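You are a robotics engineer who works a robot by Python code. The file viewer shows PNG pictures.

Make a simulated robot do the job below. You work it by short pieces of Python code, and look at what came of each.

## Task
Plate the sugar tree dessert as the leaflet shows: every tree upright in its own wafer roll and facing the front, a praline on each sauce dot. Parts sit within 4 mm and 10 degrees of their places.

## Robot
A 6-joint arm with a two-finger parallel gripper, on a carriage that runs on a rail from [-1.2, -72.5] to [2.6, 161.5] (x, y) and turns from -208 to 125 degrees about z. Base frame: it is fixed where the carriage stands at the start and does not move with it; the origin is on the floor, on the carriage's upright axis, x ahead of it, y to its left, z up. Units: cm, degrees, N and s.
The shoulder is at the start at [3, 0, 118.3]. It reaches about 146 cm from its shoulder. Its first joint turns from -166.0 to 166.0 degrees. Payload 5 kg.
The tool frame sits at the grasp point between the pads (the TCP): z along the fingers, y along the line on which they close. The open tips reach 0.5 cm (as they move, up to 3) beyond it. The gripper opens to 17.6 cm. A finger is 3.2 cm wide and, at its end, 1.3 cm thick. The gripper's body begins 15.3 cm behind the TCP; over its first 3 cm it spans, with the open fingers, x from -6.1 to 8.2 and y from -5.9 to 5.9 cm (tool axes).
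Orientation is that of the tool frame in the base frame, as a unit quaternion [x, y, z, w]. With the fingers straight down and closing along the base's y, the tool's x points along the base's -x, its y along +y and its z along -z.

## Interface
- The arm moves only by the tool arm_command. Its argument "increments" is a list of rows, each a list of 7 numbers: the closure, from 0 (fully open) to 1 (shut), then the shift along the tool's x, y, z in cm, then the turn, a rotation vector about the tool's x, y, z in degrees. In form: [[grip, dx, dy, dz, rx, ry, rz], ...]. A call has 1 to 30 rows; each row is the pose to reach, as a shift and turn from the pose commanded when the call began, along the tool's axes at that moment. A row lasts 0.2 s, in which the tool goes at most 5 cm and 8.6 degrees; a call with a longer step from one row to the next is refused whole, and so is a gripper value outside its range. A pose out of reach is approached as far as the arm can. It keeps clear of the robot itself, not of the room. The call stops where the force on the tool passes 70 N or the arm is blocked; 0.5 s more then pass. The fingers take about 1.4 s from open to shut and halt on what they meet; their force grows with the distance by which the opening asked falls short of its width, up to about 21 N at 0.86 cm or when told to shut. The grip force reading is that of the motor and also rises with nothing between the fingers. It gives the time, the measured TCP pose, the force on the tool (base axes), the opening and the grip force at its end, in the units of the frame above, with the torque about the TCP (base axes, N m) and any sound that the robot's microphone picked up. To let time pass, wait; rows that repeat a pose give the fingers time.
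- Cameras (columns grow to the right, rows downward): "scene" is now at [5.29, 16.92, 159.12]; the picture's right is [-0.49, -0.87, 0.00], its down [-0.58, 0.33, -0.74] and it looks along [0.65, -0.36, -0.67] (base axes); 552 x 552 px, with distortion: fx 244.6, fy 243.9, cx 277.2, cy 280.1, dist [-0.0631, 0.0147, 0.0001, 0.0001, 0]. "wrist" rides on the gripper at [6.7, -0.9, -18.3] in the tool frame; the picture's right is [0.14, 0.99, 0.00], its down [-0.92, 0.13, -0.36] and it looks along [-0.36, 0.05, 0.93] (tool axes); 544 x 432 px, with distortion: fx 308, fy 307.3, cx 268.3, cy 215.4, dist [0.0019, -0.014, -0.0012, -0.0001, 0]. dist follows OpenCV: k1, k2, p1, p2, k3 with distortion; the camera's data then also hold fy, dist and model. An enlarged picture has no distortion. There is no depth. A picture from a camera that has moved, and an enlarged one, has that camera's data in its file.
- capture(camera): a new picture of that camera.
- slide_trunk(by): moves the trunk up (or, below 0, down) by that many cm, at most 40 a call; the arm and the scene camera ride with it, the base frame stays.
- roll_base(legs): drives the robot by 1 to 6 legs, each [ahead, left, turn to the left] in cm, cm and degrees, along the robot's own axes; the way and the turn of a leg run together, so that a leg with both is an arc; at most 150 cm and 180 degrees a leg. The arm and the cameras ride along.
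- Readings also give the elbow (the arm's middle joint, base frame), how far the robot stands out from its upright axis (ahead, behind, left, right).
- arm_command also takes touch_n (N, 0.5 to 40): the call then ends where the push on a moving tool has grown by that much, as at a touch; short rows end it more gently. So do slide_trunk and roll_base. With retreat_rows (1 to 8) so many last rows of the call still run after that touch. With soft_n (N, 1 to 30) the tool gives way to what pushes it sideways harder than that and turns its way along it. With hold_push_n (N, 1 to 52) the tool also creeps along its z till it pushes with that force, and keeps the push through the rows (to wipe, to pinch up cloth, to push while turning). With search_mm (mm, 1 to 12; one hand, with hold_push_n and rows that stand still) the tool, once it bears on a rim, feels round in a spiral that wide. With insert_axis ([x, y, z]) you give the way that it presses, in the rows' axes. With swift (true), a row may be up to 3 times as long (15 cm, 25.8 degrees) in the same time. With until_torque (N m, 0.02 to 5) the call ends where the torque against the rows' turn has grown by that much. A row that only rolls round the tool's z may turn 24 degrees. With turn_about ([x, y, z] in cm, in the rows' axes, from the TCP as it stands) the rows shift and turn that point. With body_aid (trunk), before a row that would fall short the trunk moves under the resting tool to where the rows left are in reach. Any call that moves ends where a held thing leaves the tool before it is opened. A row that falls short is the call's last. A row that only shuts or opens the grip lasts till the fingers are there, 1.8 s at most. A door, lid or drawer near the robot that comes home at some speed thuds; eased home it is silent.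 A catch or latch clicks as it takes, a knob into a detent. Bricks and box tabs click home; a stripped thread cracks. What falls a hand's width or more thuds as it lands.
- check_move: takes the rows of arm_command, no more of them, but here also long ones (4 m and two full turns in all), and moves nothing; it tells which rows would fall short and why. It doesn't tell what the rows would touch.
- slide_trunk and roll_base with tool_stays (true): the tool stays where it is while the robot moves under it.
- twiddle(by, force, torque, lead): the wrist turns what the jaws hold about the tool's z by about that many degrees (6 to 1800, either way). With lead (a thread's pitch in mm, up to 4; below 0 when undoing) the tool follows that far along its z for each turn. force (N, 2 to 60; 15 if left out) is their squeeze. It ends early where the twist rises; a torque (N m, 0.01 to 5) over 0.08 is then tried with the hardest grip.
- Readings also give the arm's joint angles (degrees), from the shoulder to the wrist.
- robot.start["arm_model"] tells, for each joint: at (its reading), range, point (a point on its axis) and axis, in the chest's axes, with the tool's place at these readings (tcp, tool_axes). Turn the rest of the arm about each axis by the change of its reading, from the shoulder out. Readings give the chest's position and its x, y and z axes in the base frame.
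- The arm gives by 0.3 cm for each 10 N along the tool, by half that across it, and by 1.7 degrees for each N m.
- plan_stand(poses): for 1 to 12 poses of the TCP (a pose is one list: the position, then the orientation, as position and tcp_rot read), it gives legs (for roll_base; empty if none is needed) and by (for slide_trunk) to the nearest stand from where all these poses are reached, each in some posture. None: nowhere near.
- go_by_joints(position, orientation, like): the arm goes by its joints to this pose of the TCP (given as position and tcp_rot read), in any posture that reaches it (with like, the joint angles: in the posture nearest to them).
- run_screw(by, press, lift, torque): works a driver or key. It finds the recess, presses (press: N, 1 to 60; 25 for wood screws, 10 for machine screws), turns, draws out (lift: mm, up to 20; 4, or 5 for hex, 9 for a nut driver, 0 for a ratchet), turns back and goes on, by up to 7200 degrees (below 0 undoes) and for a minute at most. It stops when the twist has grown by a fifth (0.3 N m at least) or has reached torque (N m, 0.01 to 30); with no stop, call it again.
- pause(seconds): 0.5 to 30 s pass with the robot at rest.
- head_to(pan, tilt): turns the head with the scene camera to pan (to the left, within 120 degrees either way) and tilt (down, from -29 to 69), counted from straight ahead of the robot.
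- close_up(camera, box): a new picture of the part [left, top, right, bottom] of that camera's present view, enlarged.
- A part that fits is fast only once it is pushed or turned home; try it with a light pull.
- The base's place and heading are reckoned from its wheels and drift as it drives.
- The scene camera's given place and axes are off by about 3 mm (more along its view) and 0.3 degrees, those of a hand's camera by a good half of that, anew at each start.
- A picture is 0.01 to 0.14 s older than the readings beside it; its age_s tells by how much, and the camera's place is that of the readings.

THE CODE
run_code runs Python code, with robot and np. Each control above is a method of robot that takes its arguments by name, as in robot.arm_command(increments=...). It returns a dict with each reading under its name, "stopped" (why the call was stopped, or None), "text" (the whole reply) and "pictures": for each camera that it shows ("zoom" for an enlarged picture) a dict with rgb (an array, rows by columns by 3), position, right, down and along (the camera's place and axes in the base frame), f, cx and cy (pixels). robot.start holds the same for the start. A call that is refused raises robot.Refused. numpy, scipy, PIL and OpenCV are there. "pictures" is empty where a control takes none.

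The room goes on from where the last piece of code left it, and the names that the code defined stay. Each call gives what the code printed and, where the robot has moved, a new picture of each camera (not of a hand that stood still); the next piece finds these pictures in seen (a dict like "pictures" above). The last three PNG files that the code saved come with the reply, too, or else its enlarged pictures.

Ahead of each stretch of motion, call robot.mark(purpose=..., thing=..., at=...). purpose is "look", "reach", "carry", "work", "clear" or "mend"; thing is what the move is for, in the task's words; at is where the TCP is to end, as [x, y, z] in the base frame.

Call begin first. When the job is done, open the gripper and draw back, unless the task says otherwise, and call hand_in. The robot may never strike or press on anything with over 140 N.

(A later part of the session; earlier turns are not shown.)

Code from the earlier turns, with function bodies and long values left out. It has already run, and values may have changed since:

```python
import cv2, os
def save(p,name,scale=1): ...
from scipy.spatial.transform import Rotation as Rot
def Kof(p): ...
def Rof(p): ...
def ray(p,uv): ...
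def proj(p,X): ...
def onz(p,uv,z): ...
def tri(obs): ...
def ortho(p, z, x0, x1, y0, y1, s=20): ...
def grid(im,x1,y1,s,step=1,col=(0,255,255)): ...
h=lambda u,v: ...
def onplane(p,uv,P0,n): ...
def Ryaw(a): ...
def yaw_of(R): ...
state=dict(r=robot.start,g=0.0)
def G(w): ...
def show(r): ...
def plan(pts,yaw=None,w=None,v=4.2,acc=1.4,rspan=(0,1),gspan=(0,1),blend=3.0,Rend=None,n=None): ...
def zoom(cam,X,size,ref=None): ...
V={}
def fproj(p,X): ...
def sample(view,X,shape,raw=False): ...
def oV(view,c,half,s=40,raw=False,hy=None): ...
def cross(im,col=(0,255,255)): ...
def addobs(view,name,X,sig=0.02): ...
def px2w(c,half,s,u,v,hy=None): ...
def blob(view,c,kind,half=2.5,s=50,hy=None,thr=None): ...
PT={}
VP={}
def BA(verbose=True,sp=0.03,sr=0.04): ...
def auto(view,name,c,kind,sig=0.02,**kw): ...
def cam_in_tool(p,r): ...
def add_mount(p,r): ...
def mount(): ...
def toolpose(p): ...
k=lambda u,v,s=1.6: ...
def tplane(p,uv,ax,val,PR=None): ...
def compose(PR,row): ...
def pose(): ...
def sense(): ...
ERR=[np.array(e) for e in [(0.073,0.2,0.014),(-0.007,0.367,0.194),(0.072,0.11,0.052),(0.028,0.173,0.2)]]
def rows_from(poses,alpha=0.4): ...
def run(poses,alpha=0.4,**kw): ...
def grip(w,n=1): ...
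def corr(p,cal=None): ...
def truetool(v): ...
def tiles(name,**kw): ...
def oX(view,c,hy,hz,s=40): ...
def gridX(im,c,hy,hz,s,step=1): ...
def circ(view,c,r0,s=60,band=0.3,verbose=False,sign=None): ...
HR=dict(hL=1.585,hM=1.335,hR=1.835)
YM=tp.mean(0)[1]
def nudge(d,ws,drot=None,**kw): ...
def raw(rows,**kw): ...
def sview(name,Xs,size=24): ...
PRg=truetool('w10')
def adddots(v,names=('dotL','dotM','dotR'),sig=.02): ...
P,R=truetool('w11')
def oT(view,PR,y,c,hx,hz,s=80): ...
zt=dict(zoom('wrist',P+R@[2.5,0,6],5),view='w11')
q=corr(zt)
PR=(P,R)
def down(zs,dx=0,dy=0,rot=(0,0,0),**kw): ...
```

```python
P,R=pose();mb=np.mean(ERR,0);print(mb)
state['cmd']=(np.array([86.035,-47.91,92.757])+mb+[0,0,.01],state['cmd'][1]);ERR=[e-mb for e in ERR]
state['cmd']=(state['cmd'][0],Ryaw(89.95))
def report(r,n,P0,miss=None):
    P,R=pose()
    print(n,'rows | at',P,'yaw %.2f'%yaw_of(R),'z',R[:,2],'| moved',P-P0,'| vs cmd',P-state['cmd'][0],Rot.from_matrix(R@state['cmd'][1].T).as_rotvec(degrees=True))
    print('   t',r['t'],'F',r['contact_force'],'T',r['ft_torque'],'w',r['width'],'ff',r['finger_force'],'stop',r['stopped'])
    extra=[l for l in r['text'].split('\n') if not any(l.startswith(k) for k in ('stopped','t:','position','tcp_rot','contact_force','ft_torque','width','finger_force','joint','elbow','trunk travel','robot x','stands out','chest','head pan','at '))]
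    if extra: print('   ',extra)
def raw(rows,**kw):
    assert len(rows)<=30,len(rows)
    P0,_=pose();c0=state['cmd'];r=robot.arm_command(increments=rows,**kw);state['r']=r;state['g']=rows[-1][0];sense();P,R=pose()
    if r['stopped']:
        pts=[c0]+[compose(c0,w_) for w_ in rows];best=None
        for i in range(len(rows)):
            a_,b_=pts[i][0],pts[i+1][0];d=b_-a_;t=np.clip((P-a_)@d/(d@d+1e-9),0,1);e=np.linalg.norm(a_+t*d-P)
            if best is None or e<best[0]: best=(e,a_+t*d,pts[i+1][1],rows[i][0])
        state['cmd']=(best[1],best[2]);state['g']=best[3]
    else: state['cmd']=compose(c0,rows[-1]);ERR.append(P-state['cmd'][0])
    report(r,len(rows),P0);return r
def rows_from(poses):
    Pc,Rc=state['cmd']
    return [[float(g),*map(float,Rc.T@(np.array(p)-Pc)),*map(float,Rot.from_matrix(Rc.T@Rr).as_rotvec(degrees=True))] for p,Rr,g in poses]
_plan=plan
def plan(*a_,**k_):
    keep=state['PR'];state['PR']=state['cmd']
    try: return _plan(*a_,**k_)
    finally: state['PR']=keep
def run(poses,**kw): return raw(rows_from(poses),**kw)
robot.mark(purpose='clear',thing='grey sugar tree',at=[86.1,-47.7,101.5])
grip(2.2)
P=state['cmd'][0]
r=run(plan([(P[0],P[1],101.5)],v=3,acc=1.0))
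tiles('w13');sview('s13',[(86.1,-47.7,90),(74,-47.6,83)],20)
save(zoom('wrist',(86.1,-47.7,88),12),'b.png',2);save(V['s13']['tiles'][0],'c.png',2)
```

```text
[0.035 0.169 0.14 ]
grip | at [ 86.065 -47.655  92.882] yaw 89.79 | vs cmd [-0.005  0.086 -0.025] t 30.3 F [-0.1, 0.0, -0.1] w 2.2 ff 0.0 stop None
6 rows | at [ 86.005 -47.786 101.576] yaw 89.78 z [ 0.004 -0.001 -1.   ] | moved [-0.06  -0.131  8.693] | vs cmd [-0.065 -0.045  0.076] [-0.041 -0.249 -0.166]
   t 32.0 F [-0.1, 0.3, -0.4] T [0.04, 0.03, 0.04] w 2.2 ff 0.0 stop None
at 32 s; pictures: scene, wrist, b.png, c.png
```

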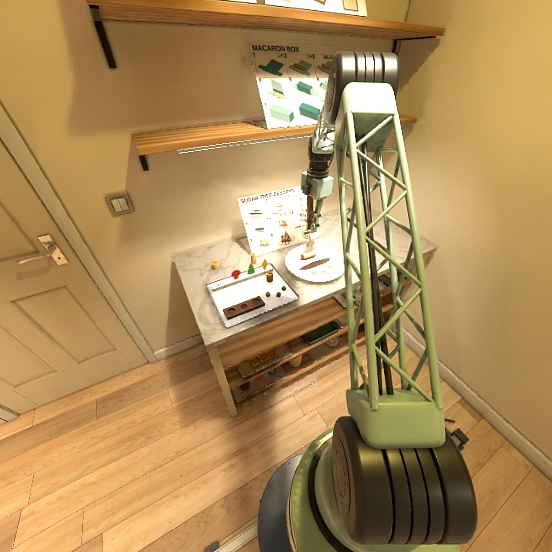

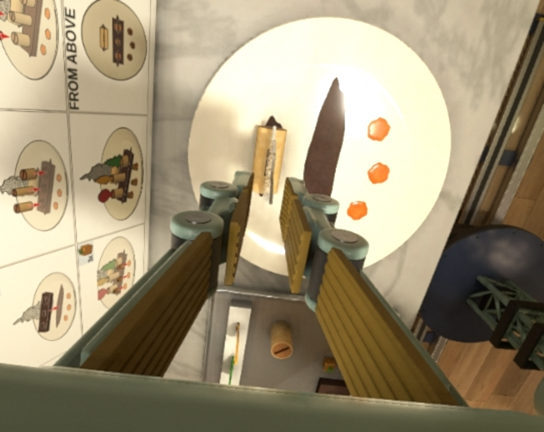

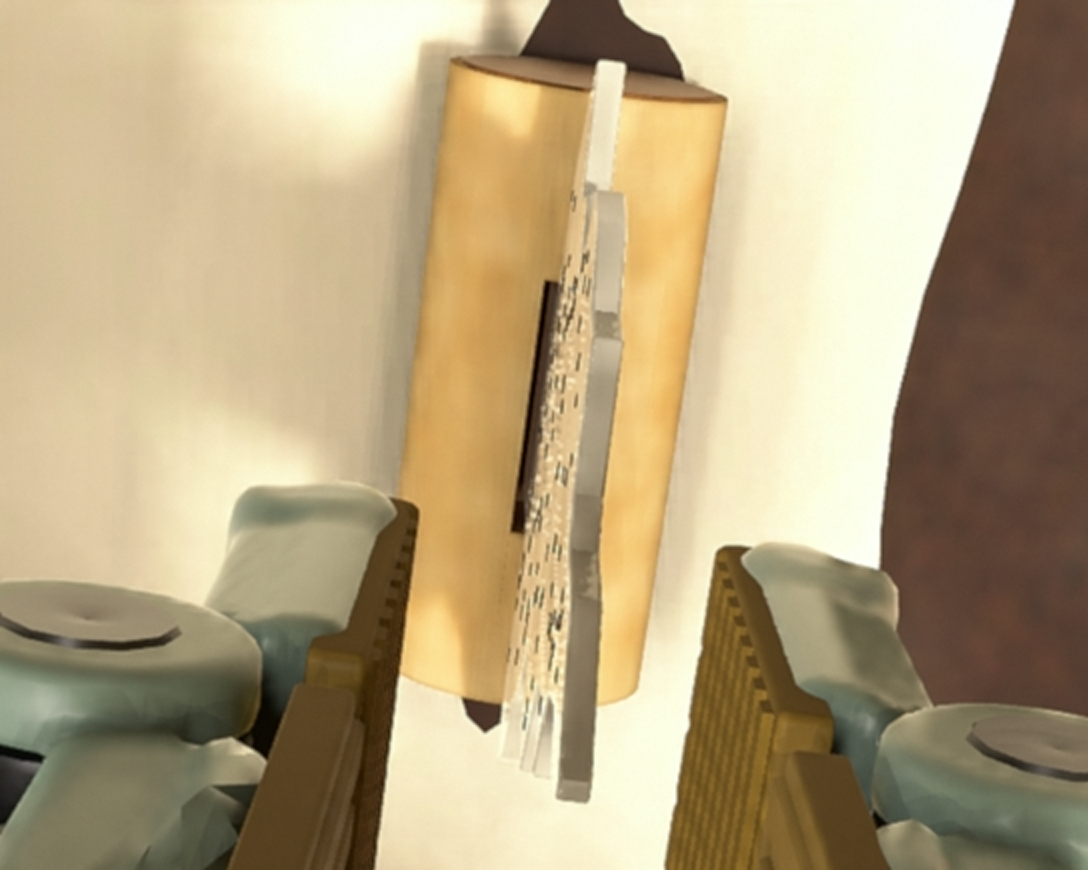

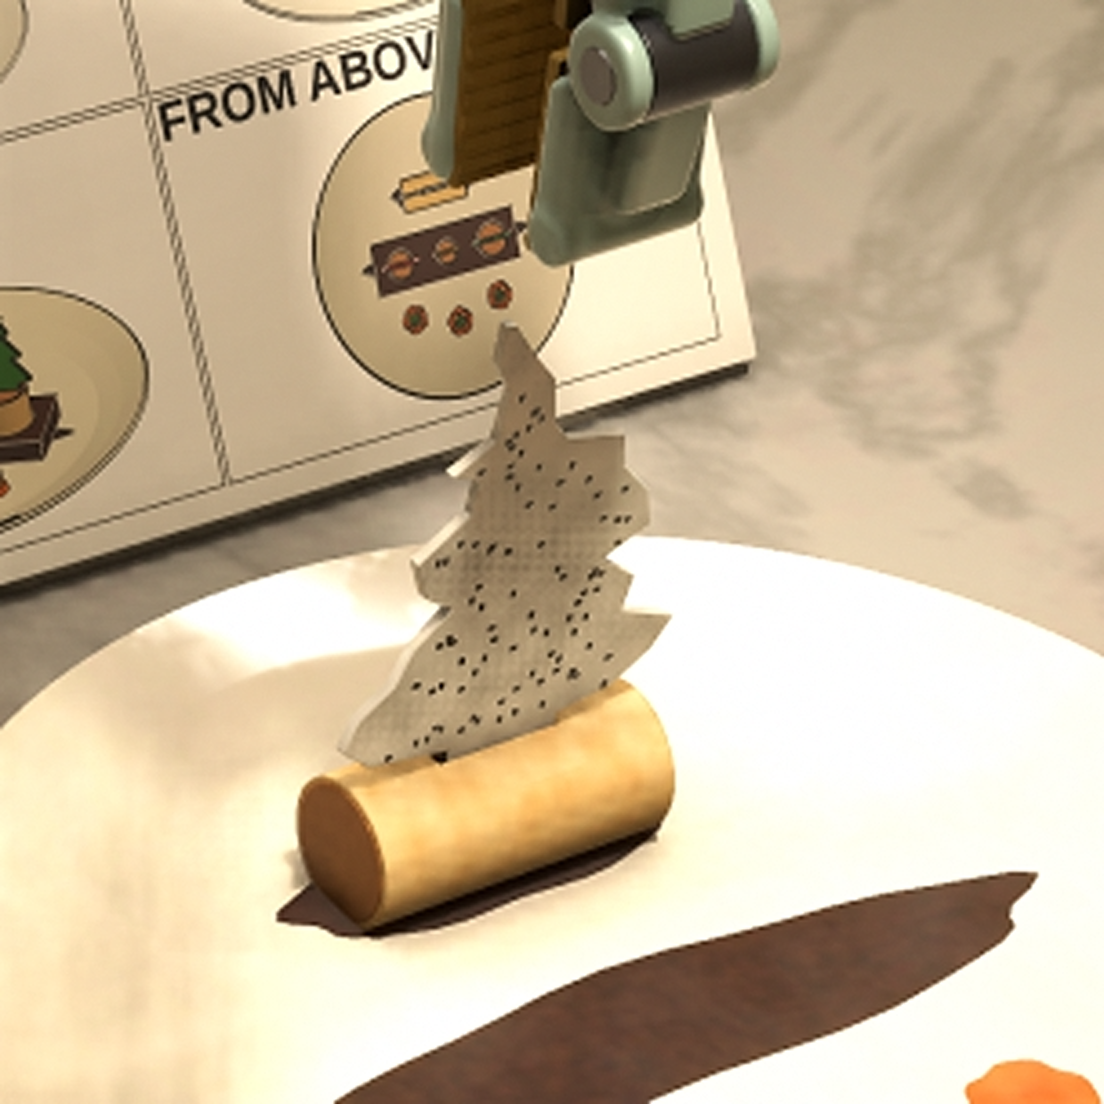

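```python
adddots('w13');adddots('s13',sig=.025);auto('w13','mid',PT['mid'],'slot')
BA(False,sp=0.06,sr=0.06);P,R=truetool('w13');print(P,P-pose()[0],PT['mid'])
zt=dict(zoom('wrist',(86.1,-47.7,88),12),view='w13');q=corr(zt);qs=corr(V['s13']['tiles'][0])
print('top front corner',tri([(q,h(589,800)),(qs,h(503,327))]))
print('shoulder',tri([(q,h(622,338)),(qs,h(624,440))]))
print('branch',tri([(q,h(626,63)),(qs,h(671,617))]))
for z_,uv in ((97.1,(589,795)),(93.6,(622,338)),(87.9,(626,63))): print(onz(q,[h(*uv)],z_))
print('slot back edge',onz(q,[h(545,281),h(512,532)],86.07))
c=(85.7,-47.7,91);save(gridX(oX('s13',c,6,8,50),c,6,8,50),'a.png')
print({k:PT[k] for k in ('hL','hM','hR','barBL','barFL','barc','barFR','long')})
```

```text
w13 mid [ 80.542 -21.986  86.745] ang -53.2 len 2.35 wid 0.40 area 0.95
[ 86.085 -47.78  101.541] [ 0.08   0.005 -0.034] [ 80.667 -22.053  86.765]
top front corner (array([ 85.567, -46.484,  96.486]), array([0.065, 0.065]))
shoulder (array([ 85.649, -49.797,  92.861]), array([0.005, 0.005]))
branch (array([ 85.821, -51.782,  87.857]), array([0.032, 0.032]))
[[ 85.563 -46.785  97.1  ]]
[[ 85.677 -49.93   93.6  ]]
[[ 85.801 -51.809  87.9  ]]
slot back edge [[ 86.319 -49.144  86.07 ]
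 [ 86.314 -46.177  86.07 ]]
{'hL': array([70.536,  0.759, 83.729]), 'hM': array([70.442, -4.649, 83.739]), 'hR': array([ 70.347, -10.061,  83.746]), 'barBL': array([73.146,  3.611, 83.718]), 'barFL': array([67.986,  3.701, 83.687]), 'barc': array([ 72.859, -12.98 ,  83.772]), 'barFR': array([ 67.694, -12.871,  83.772]), 'long': array([ 79.551, -47.612,  83.089])}
at 32 s; pictures: a.png
```

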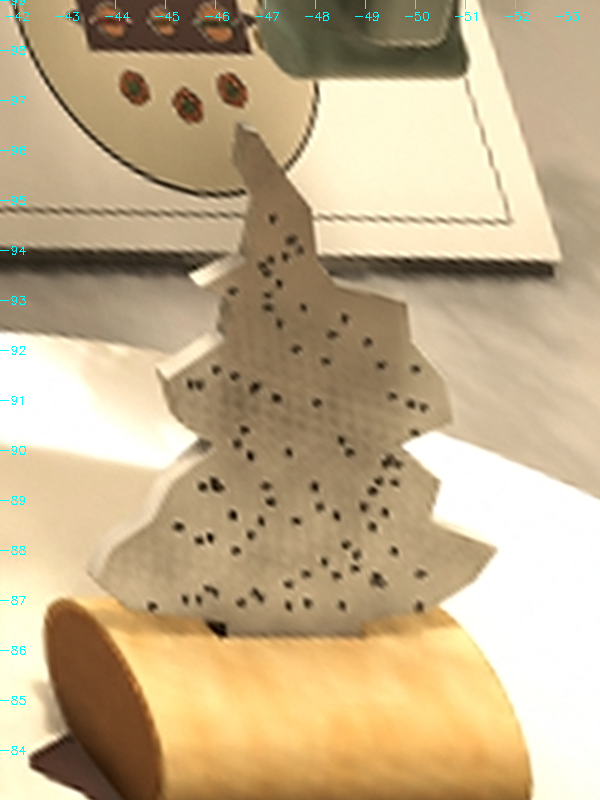

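```python
bc=np.mean([PT[k] for k in ('hL','hM','hR')],0);ba=np.degrees(np.arctan2(-(PT['hL']-PT['hR'])[0],(PT['hL']-PT['hR'])[1]));print(bc,ba)
robot.mark(purpose='reach',thing='chocolate bar',at=[bc[0],bc[1],85.6])
r=run(plan([(bc[0],bc[1],93),(bc[0],bc[1],85.6)],yaw=90+ba,w=6.4,gspan=(.1,.7),blend=4,acc=1.1))
tiles('w14')
for n in HR:
    o=circ('w14',PT[n],HR[n],sign=1);print(n,o,PT[n])
save(V['w14']['full'],'b.png',2);sview('s14',[(70.4,-4.6,84)],22);save(V['s14']['tiles'][0],'c.png',1.5)
```

```text
[70.442 -4.65  83.738] -1.0005323204428103
17 rows | at [70.499 -4.666 85.745] yaw 88.88 z [ 0.     0.003 -1.   ] | moved [-15.506  43.119 -15.831] | vs cmd [ 0.057 -0.016  0.145] [ 0.167 -0.024 -0.116]
   t 35.7 F [0.1, -0.3, -1.4] T [0.02, -0.01, -0.03] w 6.34 ff 0.1 stop None
hL {'X': array([70.624,  0.738, 83.729]), 'r': np.float64(1.588785535395676), 'score': np.float64(179.97854614257812)} [70.536  0.759 83.729]
hM {'X': array([70.527, -4.706, 83.739]), 'r': np.float64(1.3449519301433783), 'score': np.float64(179.9738006591797)} [70.442 -4.649 83.739]
hR {'X': array([ 70.449, -10.126,  83.746]), 'r': np.float64(1.835), 'score': np.float64(180.0)} [ 70.347 -10.061  83.746]
at 36 s; pictures: scene, wrist, b.png, c.png
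```

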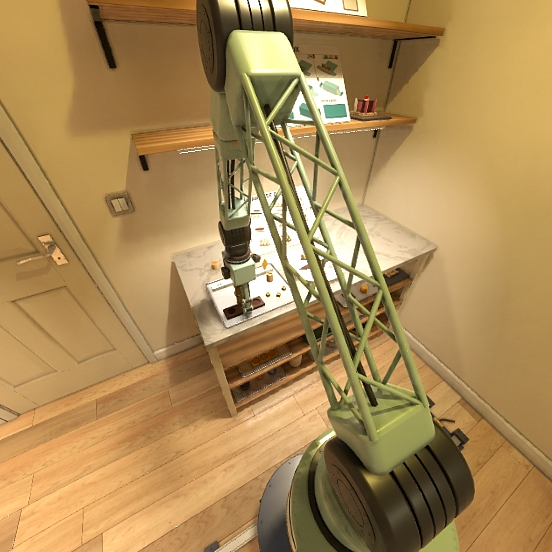

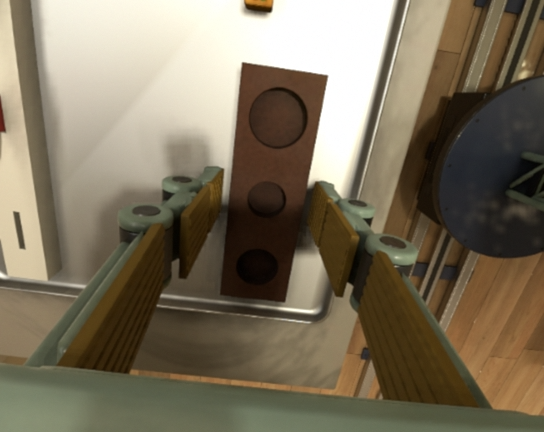

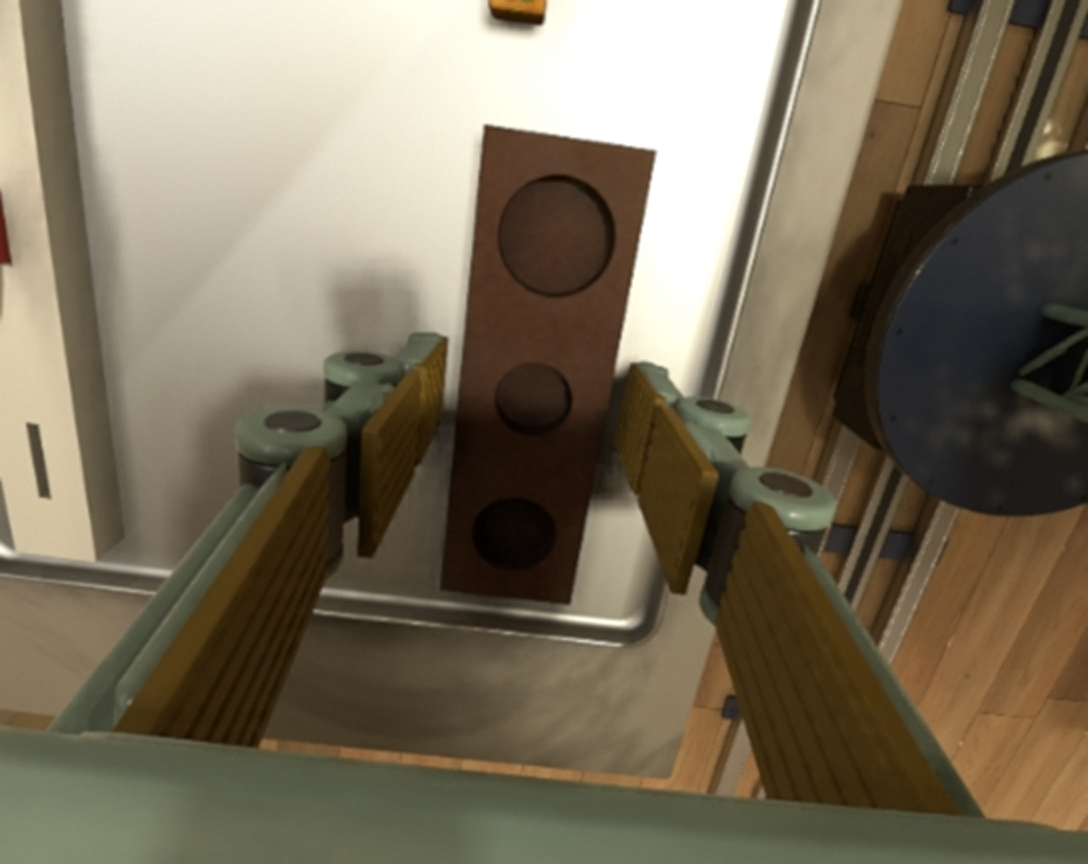

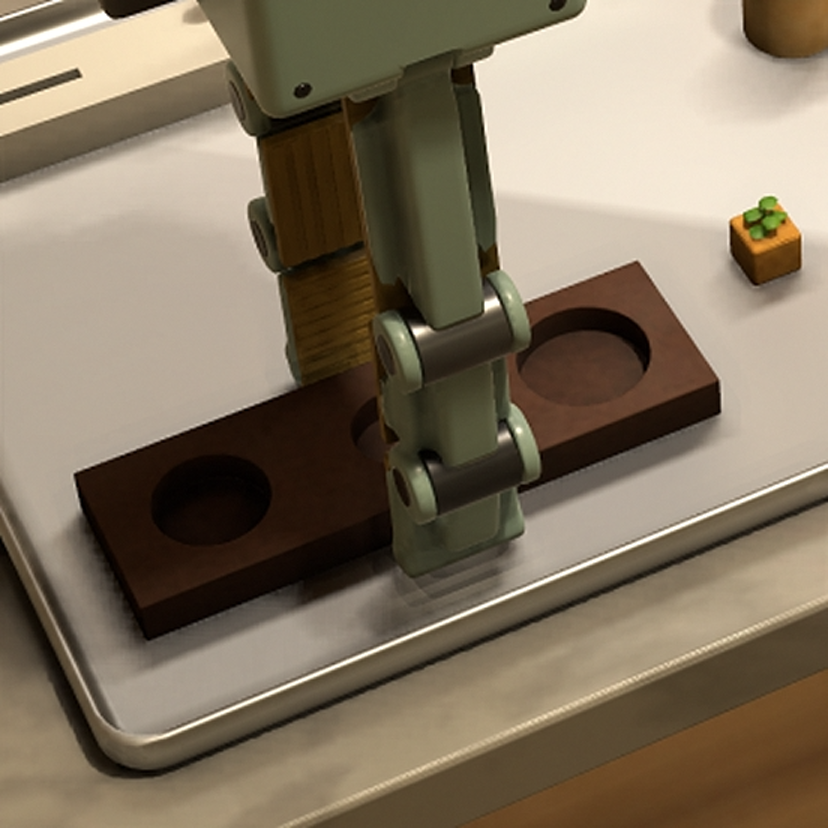

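```python
for n in HR: addobs('w14',n,circ('w14',PT[n],HR[n],sign=1)['X'])
BA(False,sp=0.06,sr=0.06);print(truetool('w14')[0],PT['hM'])
grip(4.4)
tiles('w15');P,R=pose();dz=truetool('w14')[0][2]-toolpose(V['w14']['full'])[0][2]
BH={}
for n in HR:
    o=circ('w15',PT[n]-[0,0,dz],HR[n],sign=1);BH[n]=(o['X']-P)@R;print(n,BH[n],o['r'])
robot.mark(purpose='carry',thing='chocolate bar',at=[79.5,-47.6,86.4])
r=run(plan([(70.45,-4.65,92.5),(74.5,-36,92.5),(78.9,-47.6,88.6)],yaw=89.9,blend=4,acc=1.1))
tiles('w16');sview('s16',[(80,-47.6,86),(83,-47.6,92)],24)
P,R=pose()
for n in HR:
    o=circ('w16',P+R@BH[n],HR[n],sign=1);print(n,(o['X']-P)@R,o['r'])
save(V['w16']['full'],'b.png',2);save(V['s16']['tiles'][0],'c.png',1.5)
```

```text
[70.429 -4.621 85.72 ] [70.455 -4.645 83.737]
grip | at [70.485 -4.667 85.75 ] yaw 88.89 | vs cmd [ 0.043 -0.017  0.15 ] t 36.5 F [0.6, 0.4, 0.2] w 5.2 ff 17.8 stop None
hL [-5.403 -0.008  2.01 ] 1.5846530901619336
hM [ 0.03  -0.012  1.987] 1.3413510699170834
hR [ 5.441 -0.021  1.956] 1.835
16 rows | at [ 78.737 -47.598  88.717] yaw 89.90 z [ 0.001  0.002 -1.   ] | moved [  8.252 -42.931   2.967] | vs cmd [-0.163  0.002  0.117] [ 0.091 -0.048  0.003]
   t 40.2 F [-0.2, -0.3, -0.3] T [-0.05, -0.02, 0.0] w 5.2 ff 18.2 stop None
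hL [-5.406 -0.017  2.01 ] 1.5910239873663656
hM [0.021 0.002 1.987] 1.3334020150476358
hR [ 5.439 -0.022  1.956] 1.835
at 40 s; pictures: scene, wrist, b.png, c.png
```

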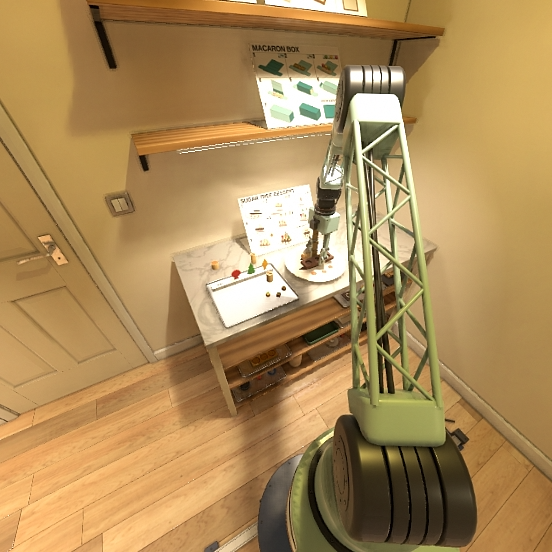

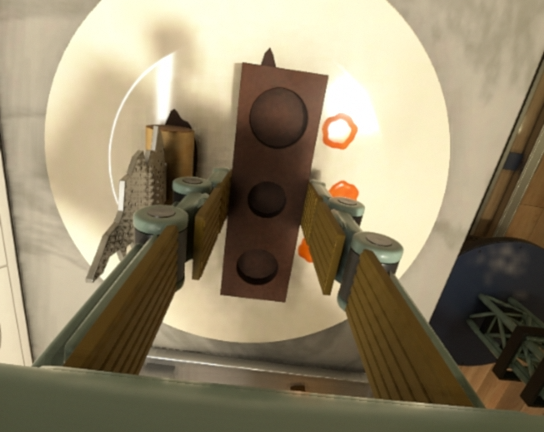

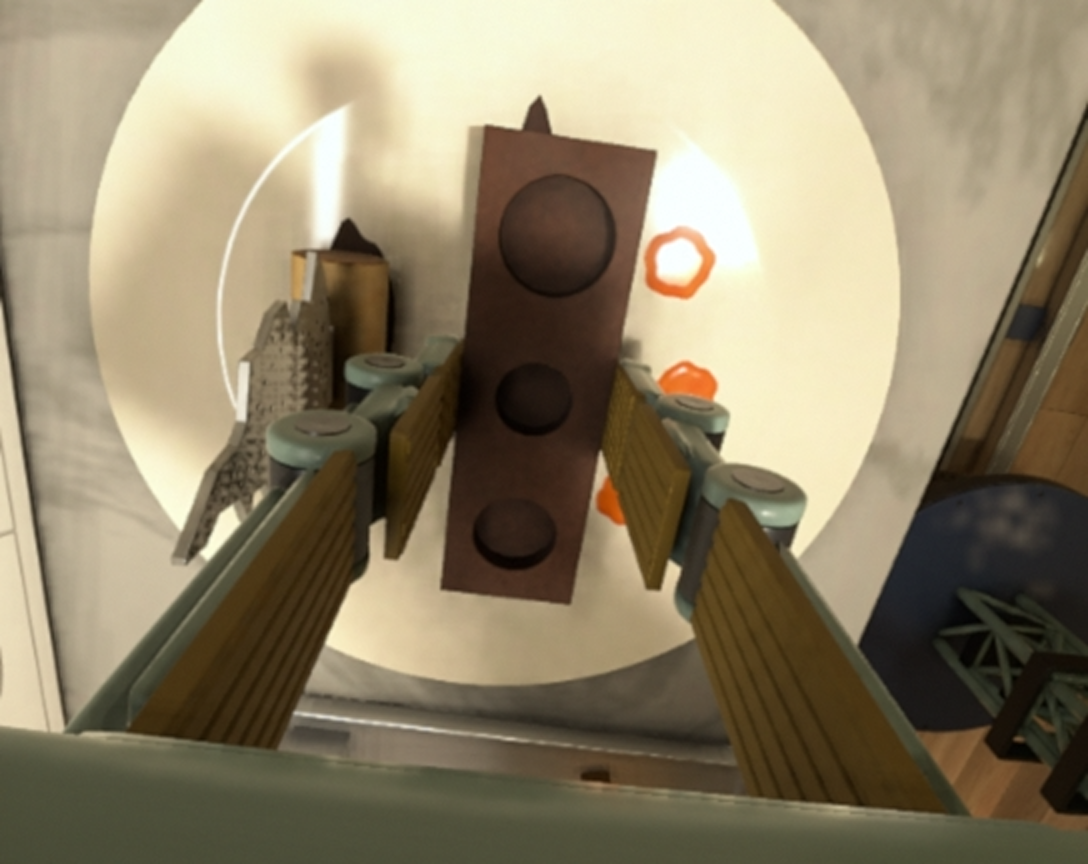

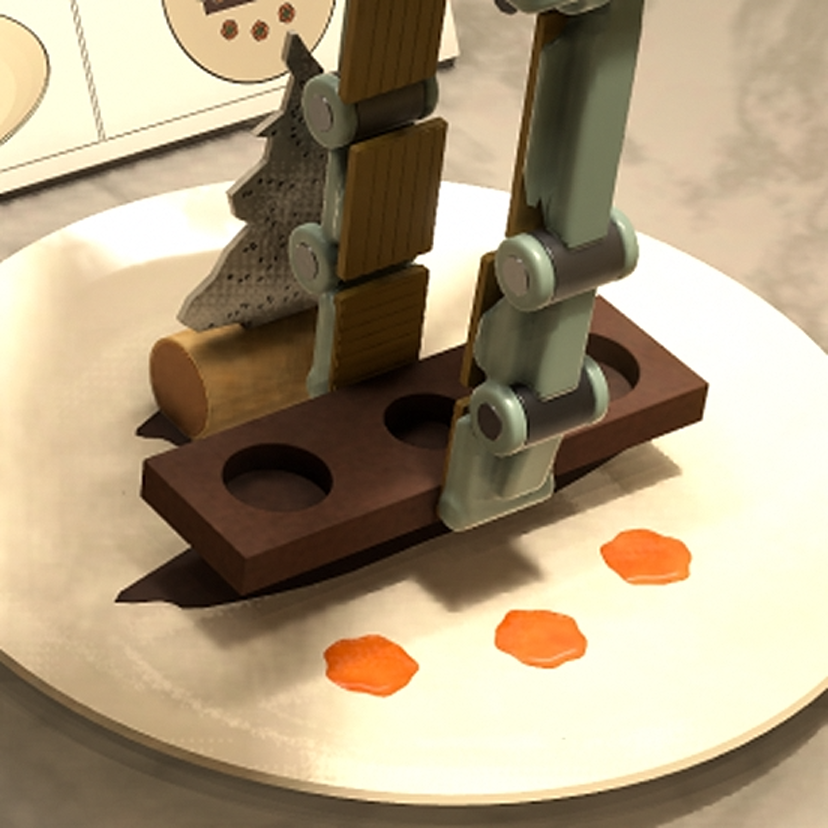

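```python
adddots('w16',('dotR',))
save(np.hstack([cross(oV('w16',PT[n],1.0,150)) for n in ('longR','shR')]+[cross(oV('w5',PT[n],1.0,150)) for n in ('longR','shR')]),'a.png')
P,R=pose()
zk=dict(zoom('wrist',P+R@[1.6,-5,-5],6),view='w16');save(zk,'b.png',2)
zs=dict(zoom('scene',P+R@[-1.6,-5,-5],12),view='s16');save(zs,'c.png',2)
print(PT['longR'],PT['shR'])
```

```text
[ 79.85  -57.428  83.114] [ 86.228 -52.513  83.123]
at 40 s; pictures: a.png, b.png, c.png
```

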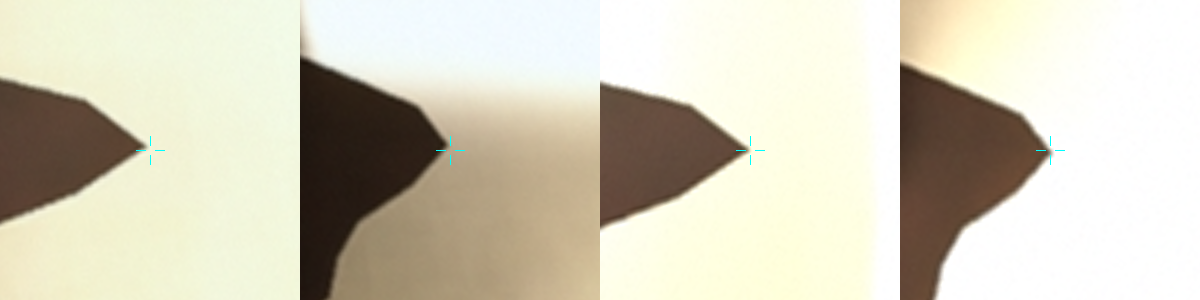

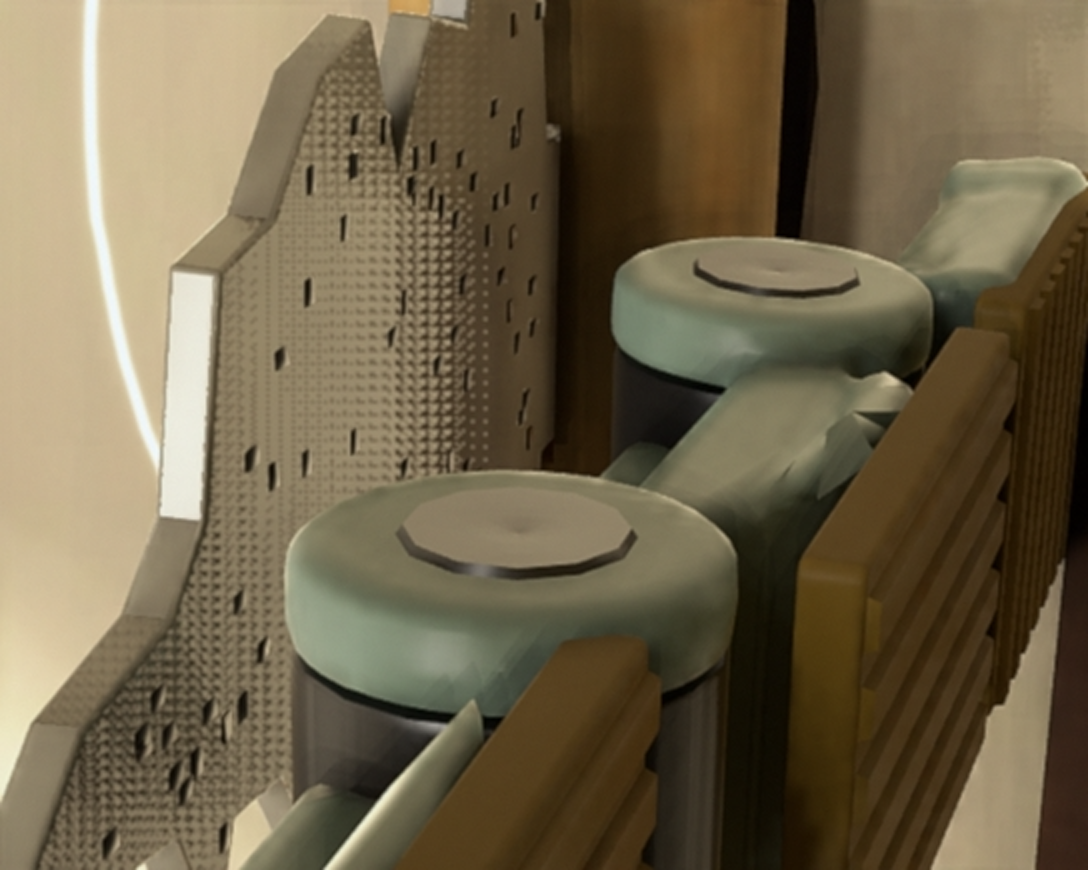

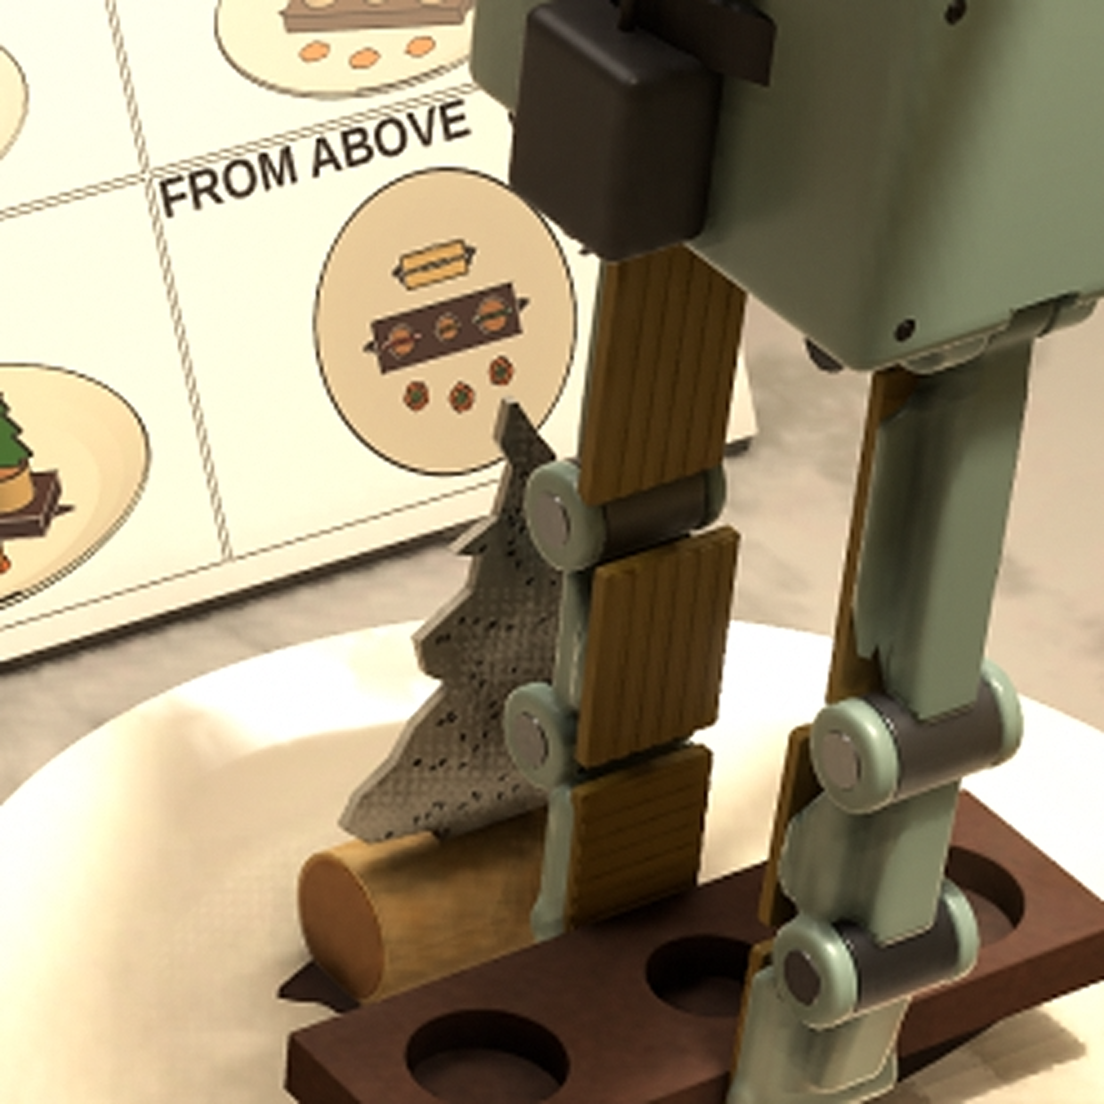

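```python
addobs('w16','longR',px2w(PT['longR'],1,150,148,147),.025);addobs('w16','shR',px2w(PT['shR'],1,150,149,147),.025)
BA(False,sp=0.06,sr=0.06);print(truetool('w16')[0],PT['long'])
Rt=Ryaw(89.95);T=np.array([PT['long'][0]-.05,PT['long'][1],PT['long'][2]+1.336])-Rt@BH['hM']+[0,0,-.12];print(T)
r=run(plan([T+[0,0,.9],T],Rend=Rt,v=1.0,acc=.35,blend=.8))
tiles('w17');sview('s17',[(80,-47.6,86)],24)
P,R=pose()
save(V['w17']['full'],'b.png',2);save(V['s17']['tiles'][0],'c.png',1.5)
save(cross(oV('w17',PT['long'],8,40,hy=12)),'a.png')
for n in HR:
    o=circ('w17',P+R@BH[n],HR[n],sign=1);print(n,o['X'],(o['X']-P)@R,o['r'])
print(blob('w17',PT['dotR'],'dot'),PT['dotR'])
```

```text
[ 78.717 -47.644  88.704] [ 79.558 -47.592  83.105]
[ 79.496 -47.562  86.309]
6 rows | at [ 79.489 -47.607  86.456] yaw 90.03 z [ 0.002  0.002 -1.   ] | moved [ 0.753 -0.008 -2.261] | vs cmd [-0.007 -0.044  0.147] [ 0.104 -0.134  0.08 ]
   t 41.5 F [0.0, 0.2, -0.2] T [0.02, 0.04, -0.02] w 5.2 ff 18.5 stop None
hL [ 79.496 -42.207  84.456] [-5.396 -0.005  2.01 ] 1.5786344038889417
hM [ 79.48  -47.622  84.469] [0.019 0.014 1.987] 1.329162570492303
hR [ 79.519 -53.042  84.49 ] [ 5.439 -0.022  1.956] 1.835
{'X': array([ 73.972, -52.512,  83.111]), 'ang': np.float64(-79.92465442761146), 'len': 2.6446902465820314, 'wid': 2.0412220323256505, 'area': 5.3984000000000005} [ 73.947 -52.577  83.111]
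at 42 s; pictures: scene, wrist, b.png, c.png, a.png
```

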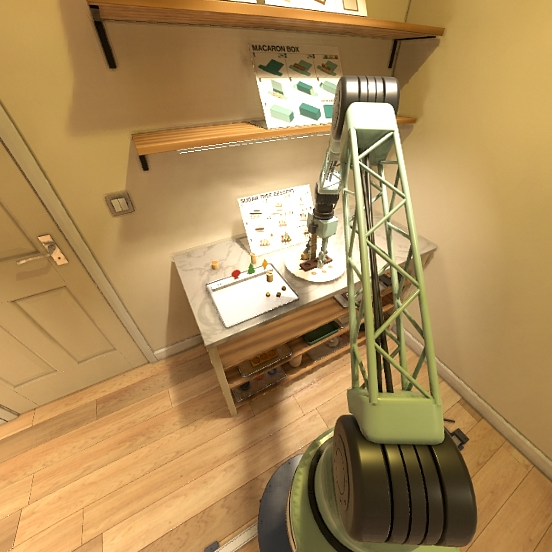

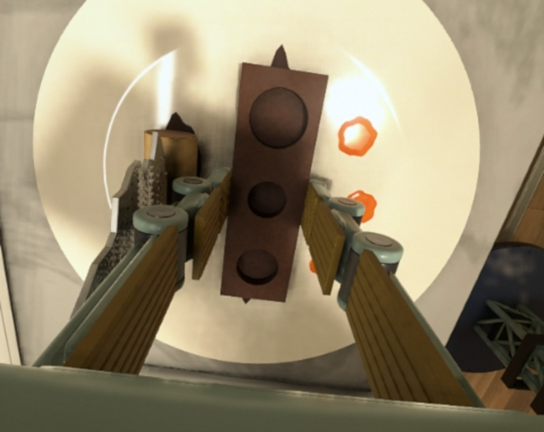

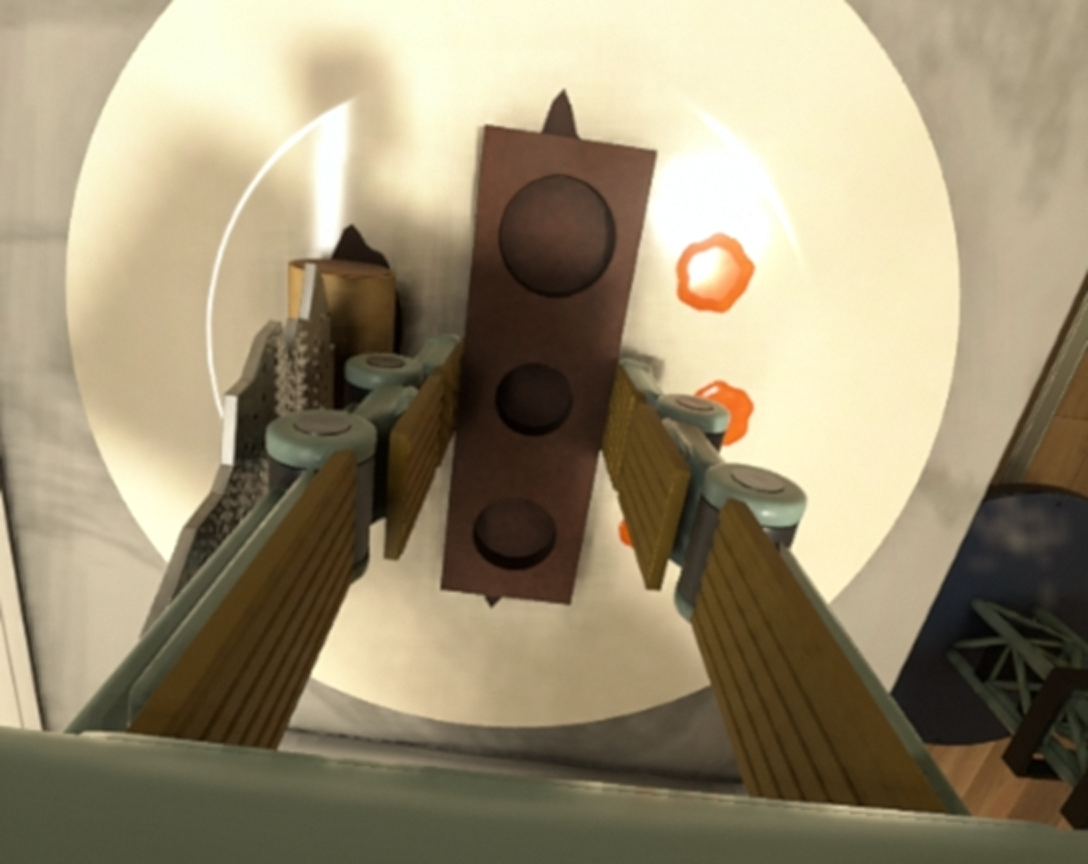

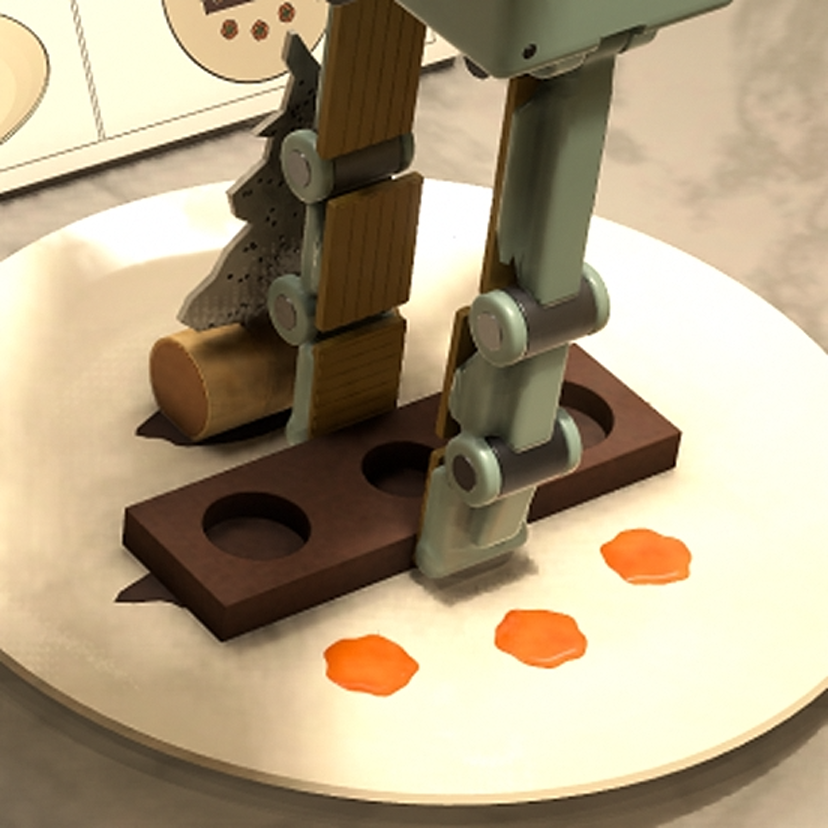

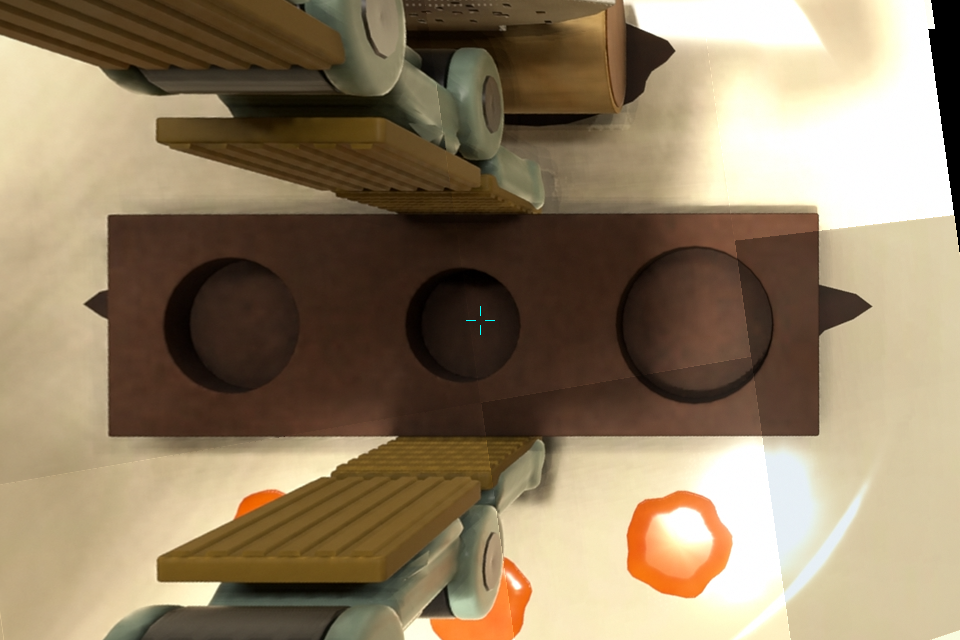

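```python
P,R=pose()
zw=dict(zoom('scene',P+[0,0,36],34),view='s17')
robot.mark(purpose='clear',thing='chocolate bar',at=[78.7,-47.6,91.5])
r=raw([[state['g'],0,0,.08,0,0,0],[G(5.62),0,0,.08,0,0,0]])
P=state['cmd'][0]
r=run(plan([(P[0]-.03,P[1],88.2),(78.6,P[1],91.5)],v=2,acc=.7,blend=.6))
tiles('w18');sview('s18',[(80,-47.6,86)],24)
im=zw['rgb'].copy();Pw=np.array([79.49,-47.6,86.45+33.3]);q=corr(zw);dirr=np.array([79.49-0,-47.6,0]);dirr/=np.linalg.norm(dirr);side=np.array([-dirr[1],dirr[0],0])
for rad in (5,7):
  for sd in (5,):
    th=np.linspace(0,2*np.pi,40);uv=fproj(q,Pw+sd*side+rad*(np.outer(np.cos(th),dirr)+np.outer(np.sin(th),[0,0,1])));cv2.polylines(im,[uv.astype(np.int32)],False,(0,255,255),1)
save(im,'a.png',1.6);save(V['w18']['full'],'b.png',2);save(V['s18']['tiles'][0],'c.png',1.5)
```

```text
2 rows | at [ 79.497 -47.501  86.315] yaw 90.04 z [ 0.006  0.003 -1.   ] | moved [ 0.008  0.105 -0.141] | vs cmd [0.001 0.061 0.086] [ 0.146 -0.347  0.087]
   t 42.4 F [0.5, -0.1, -0.9] T [-0.01, 0.0, 0.01] w 5.63 ff 0.0 stop None
6 rows | at [ 78.493 -47.603  91.504] yaw 89.99 z [ 0.007  0.002 -1.   ] | moved [-1.003 -0.102  5.19 ] | vs cmd [-0.107 -0.041  0.004] [ 0.126 -0.38   0.035]
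   t 44.1 F [-0.3, 0.3, 0.0] T [0.02, 0.02, -0.05] w 5.63 ff 0.1 stop None
at 44 s; pictures: scene, wrist, a.png, b.png, c.png
```

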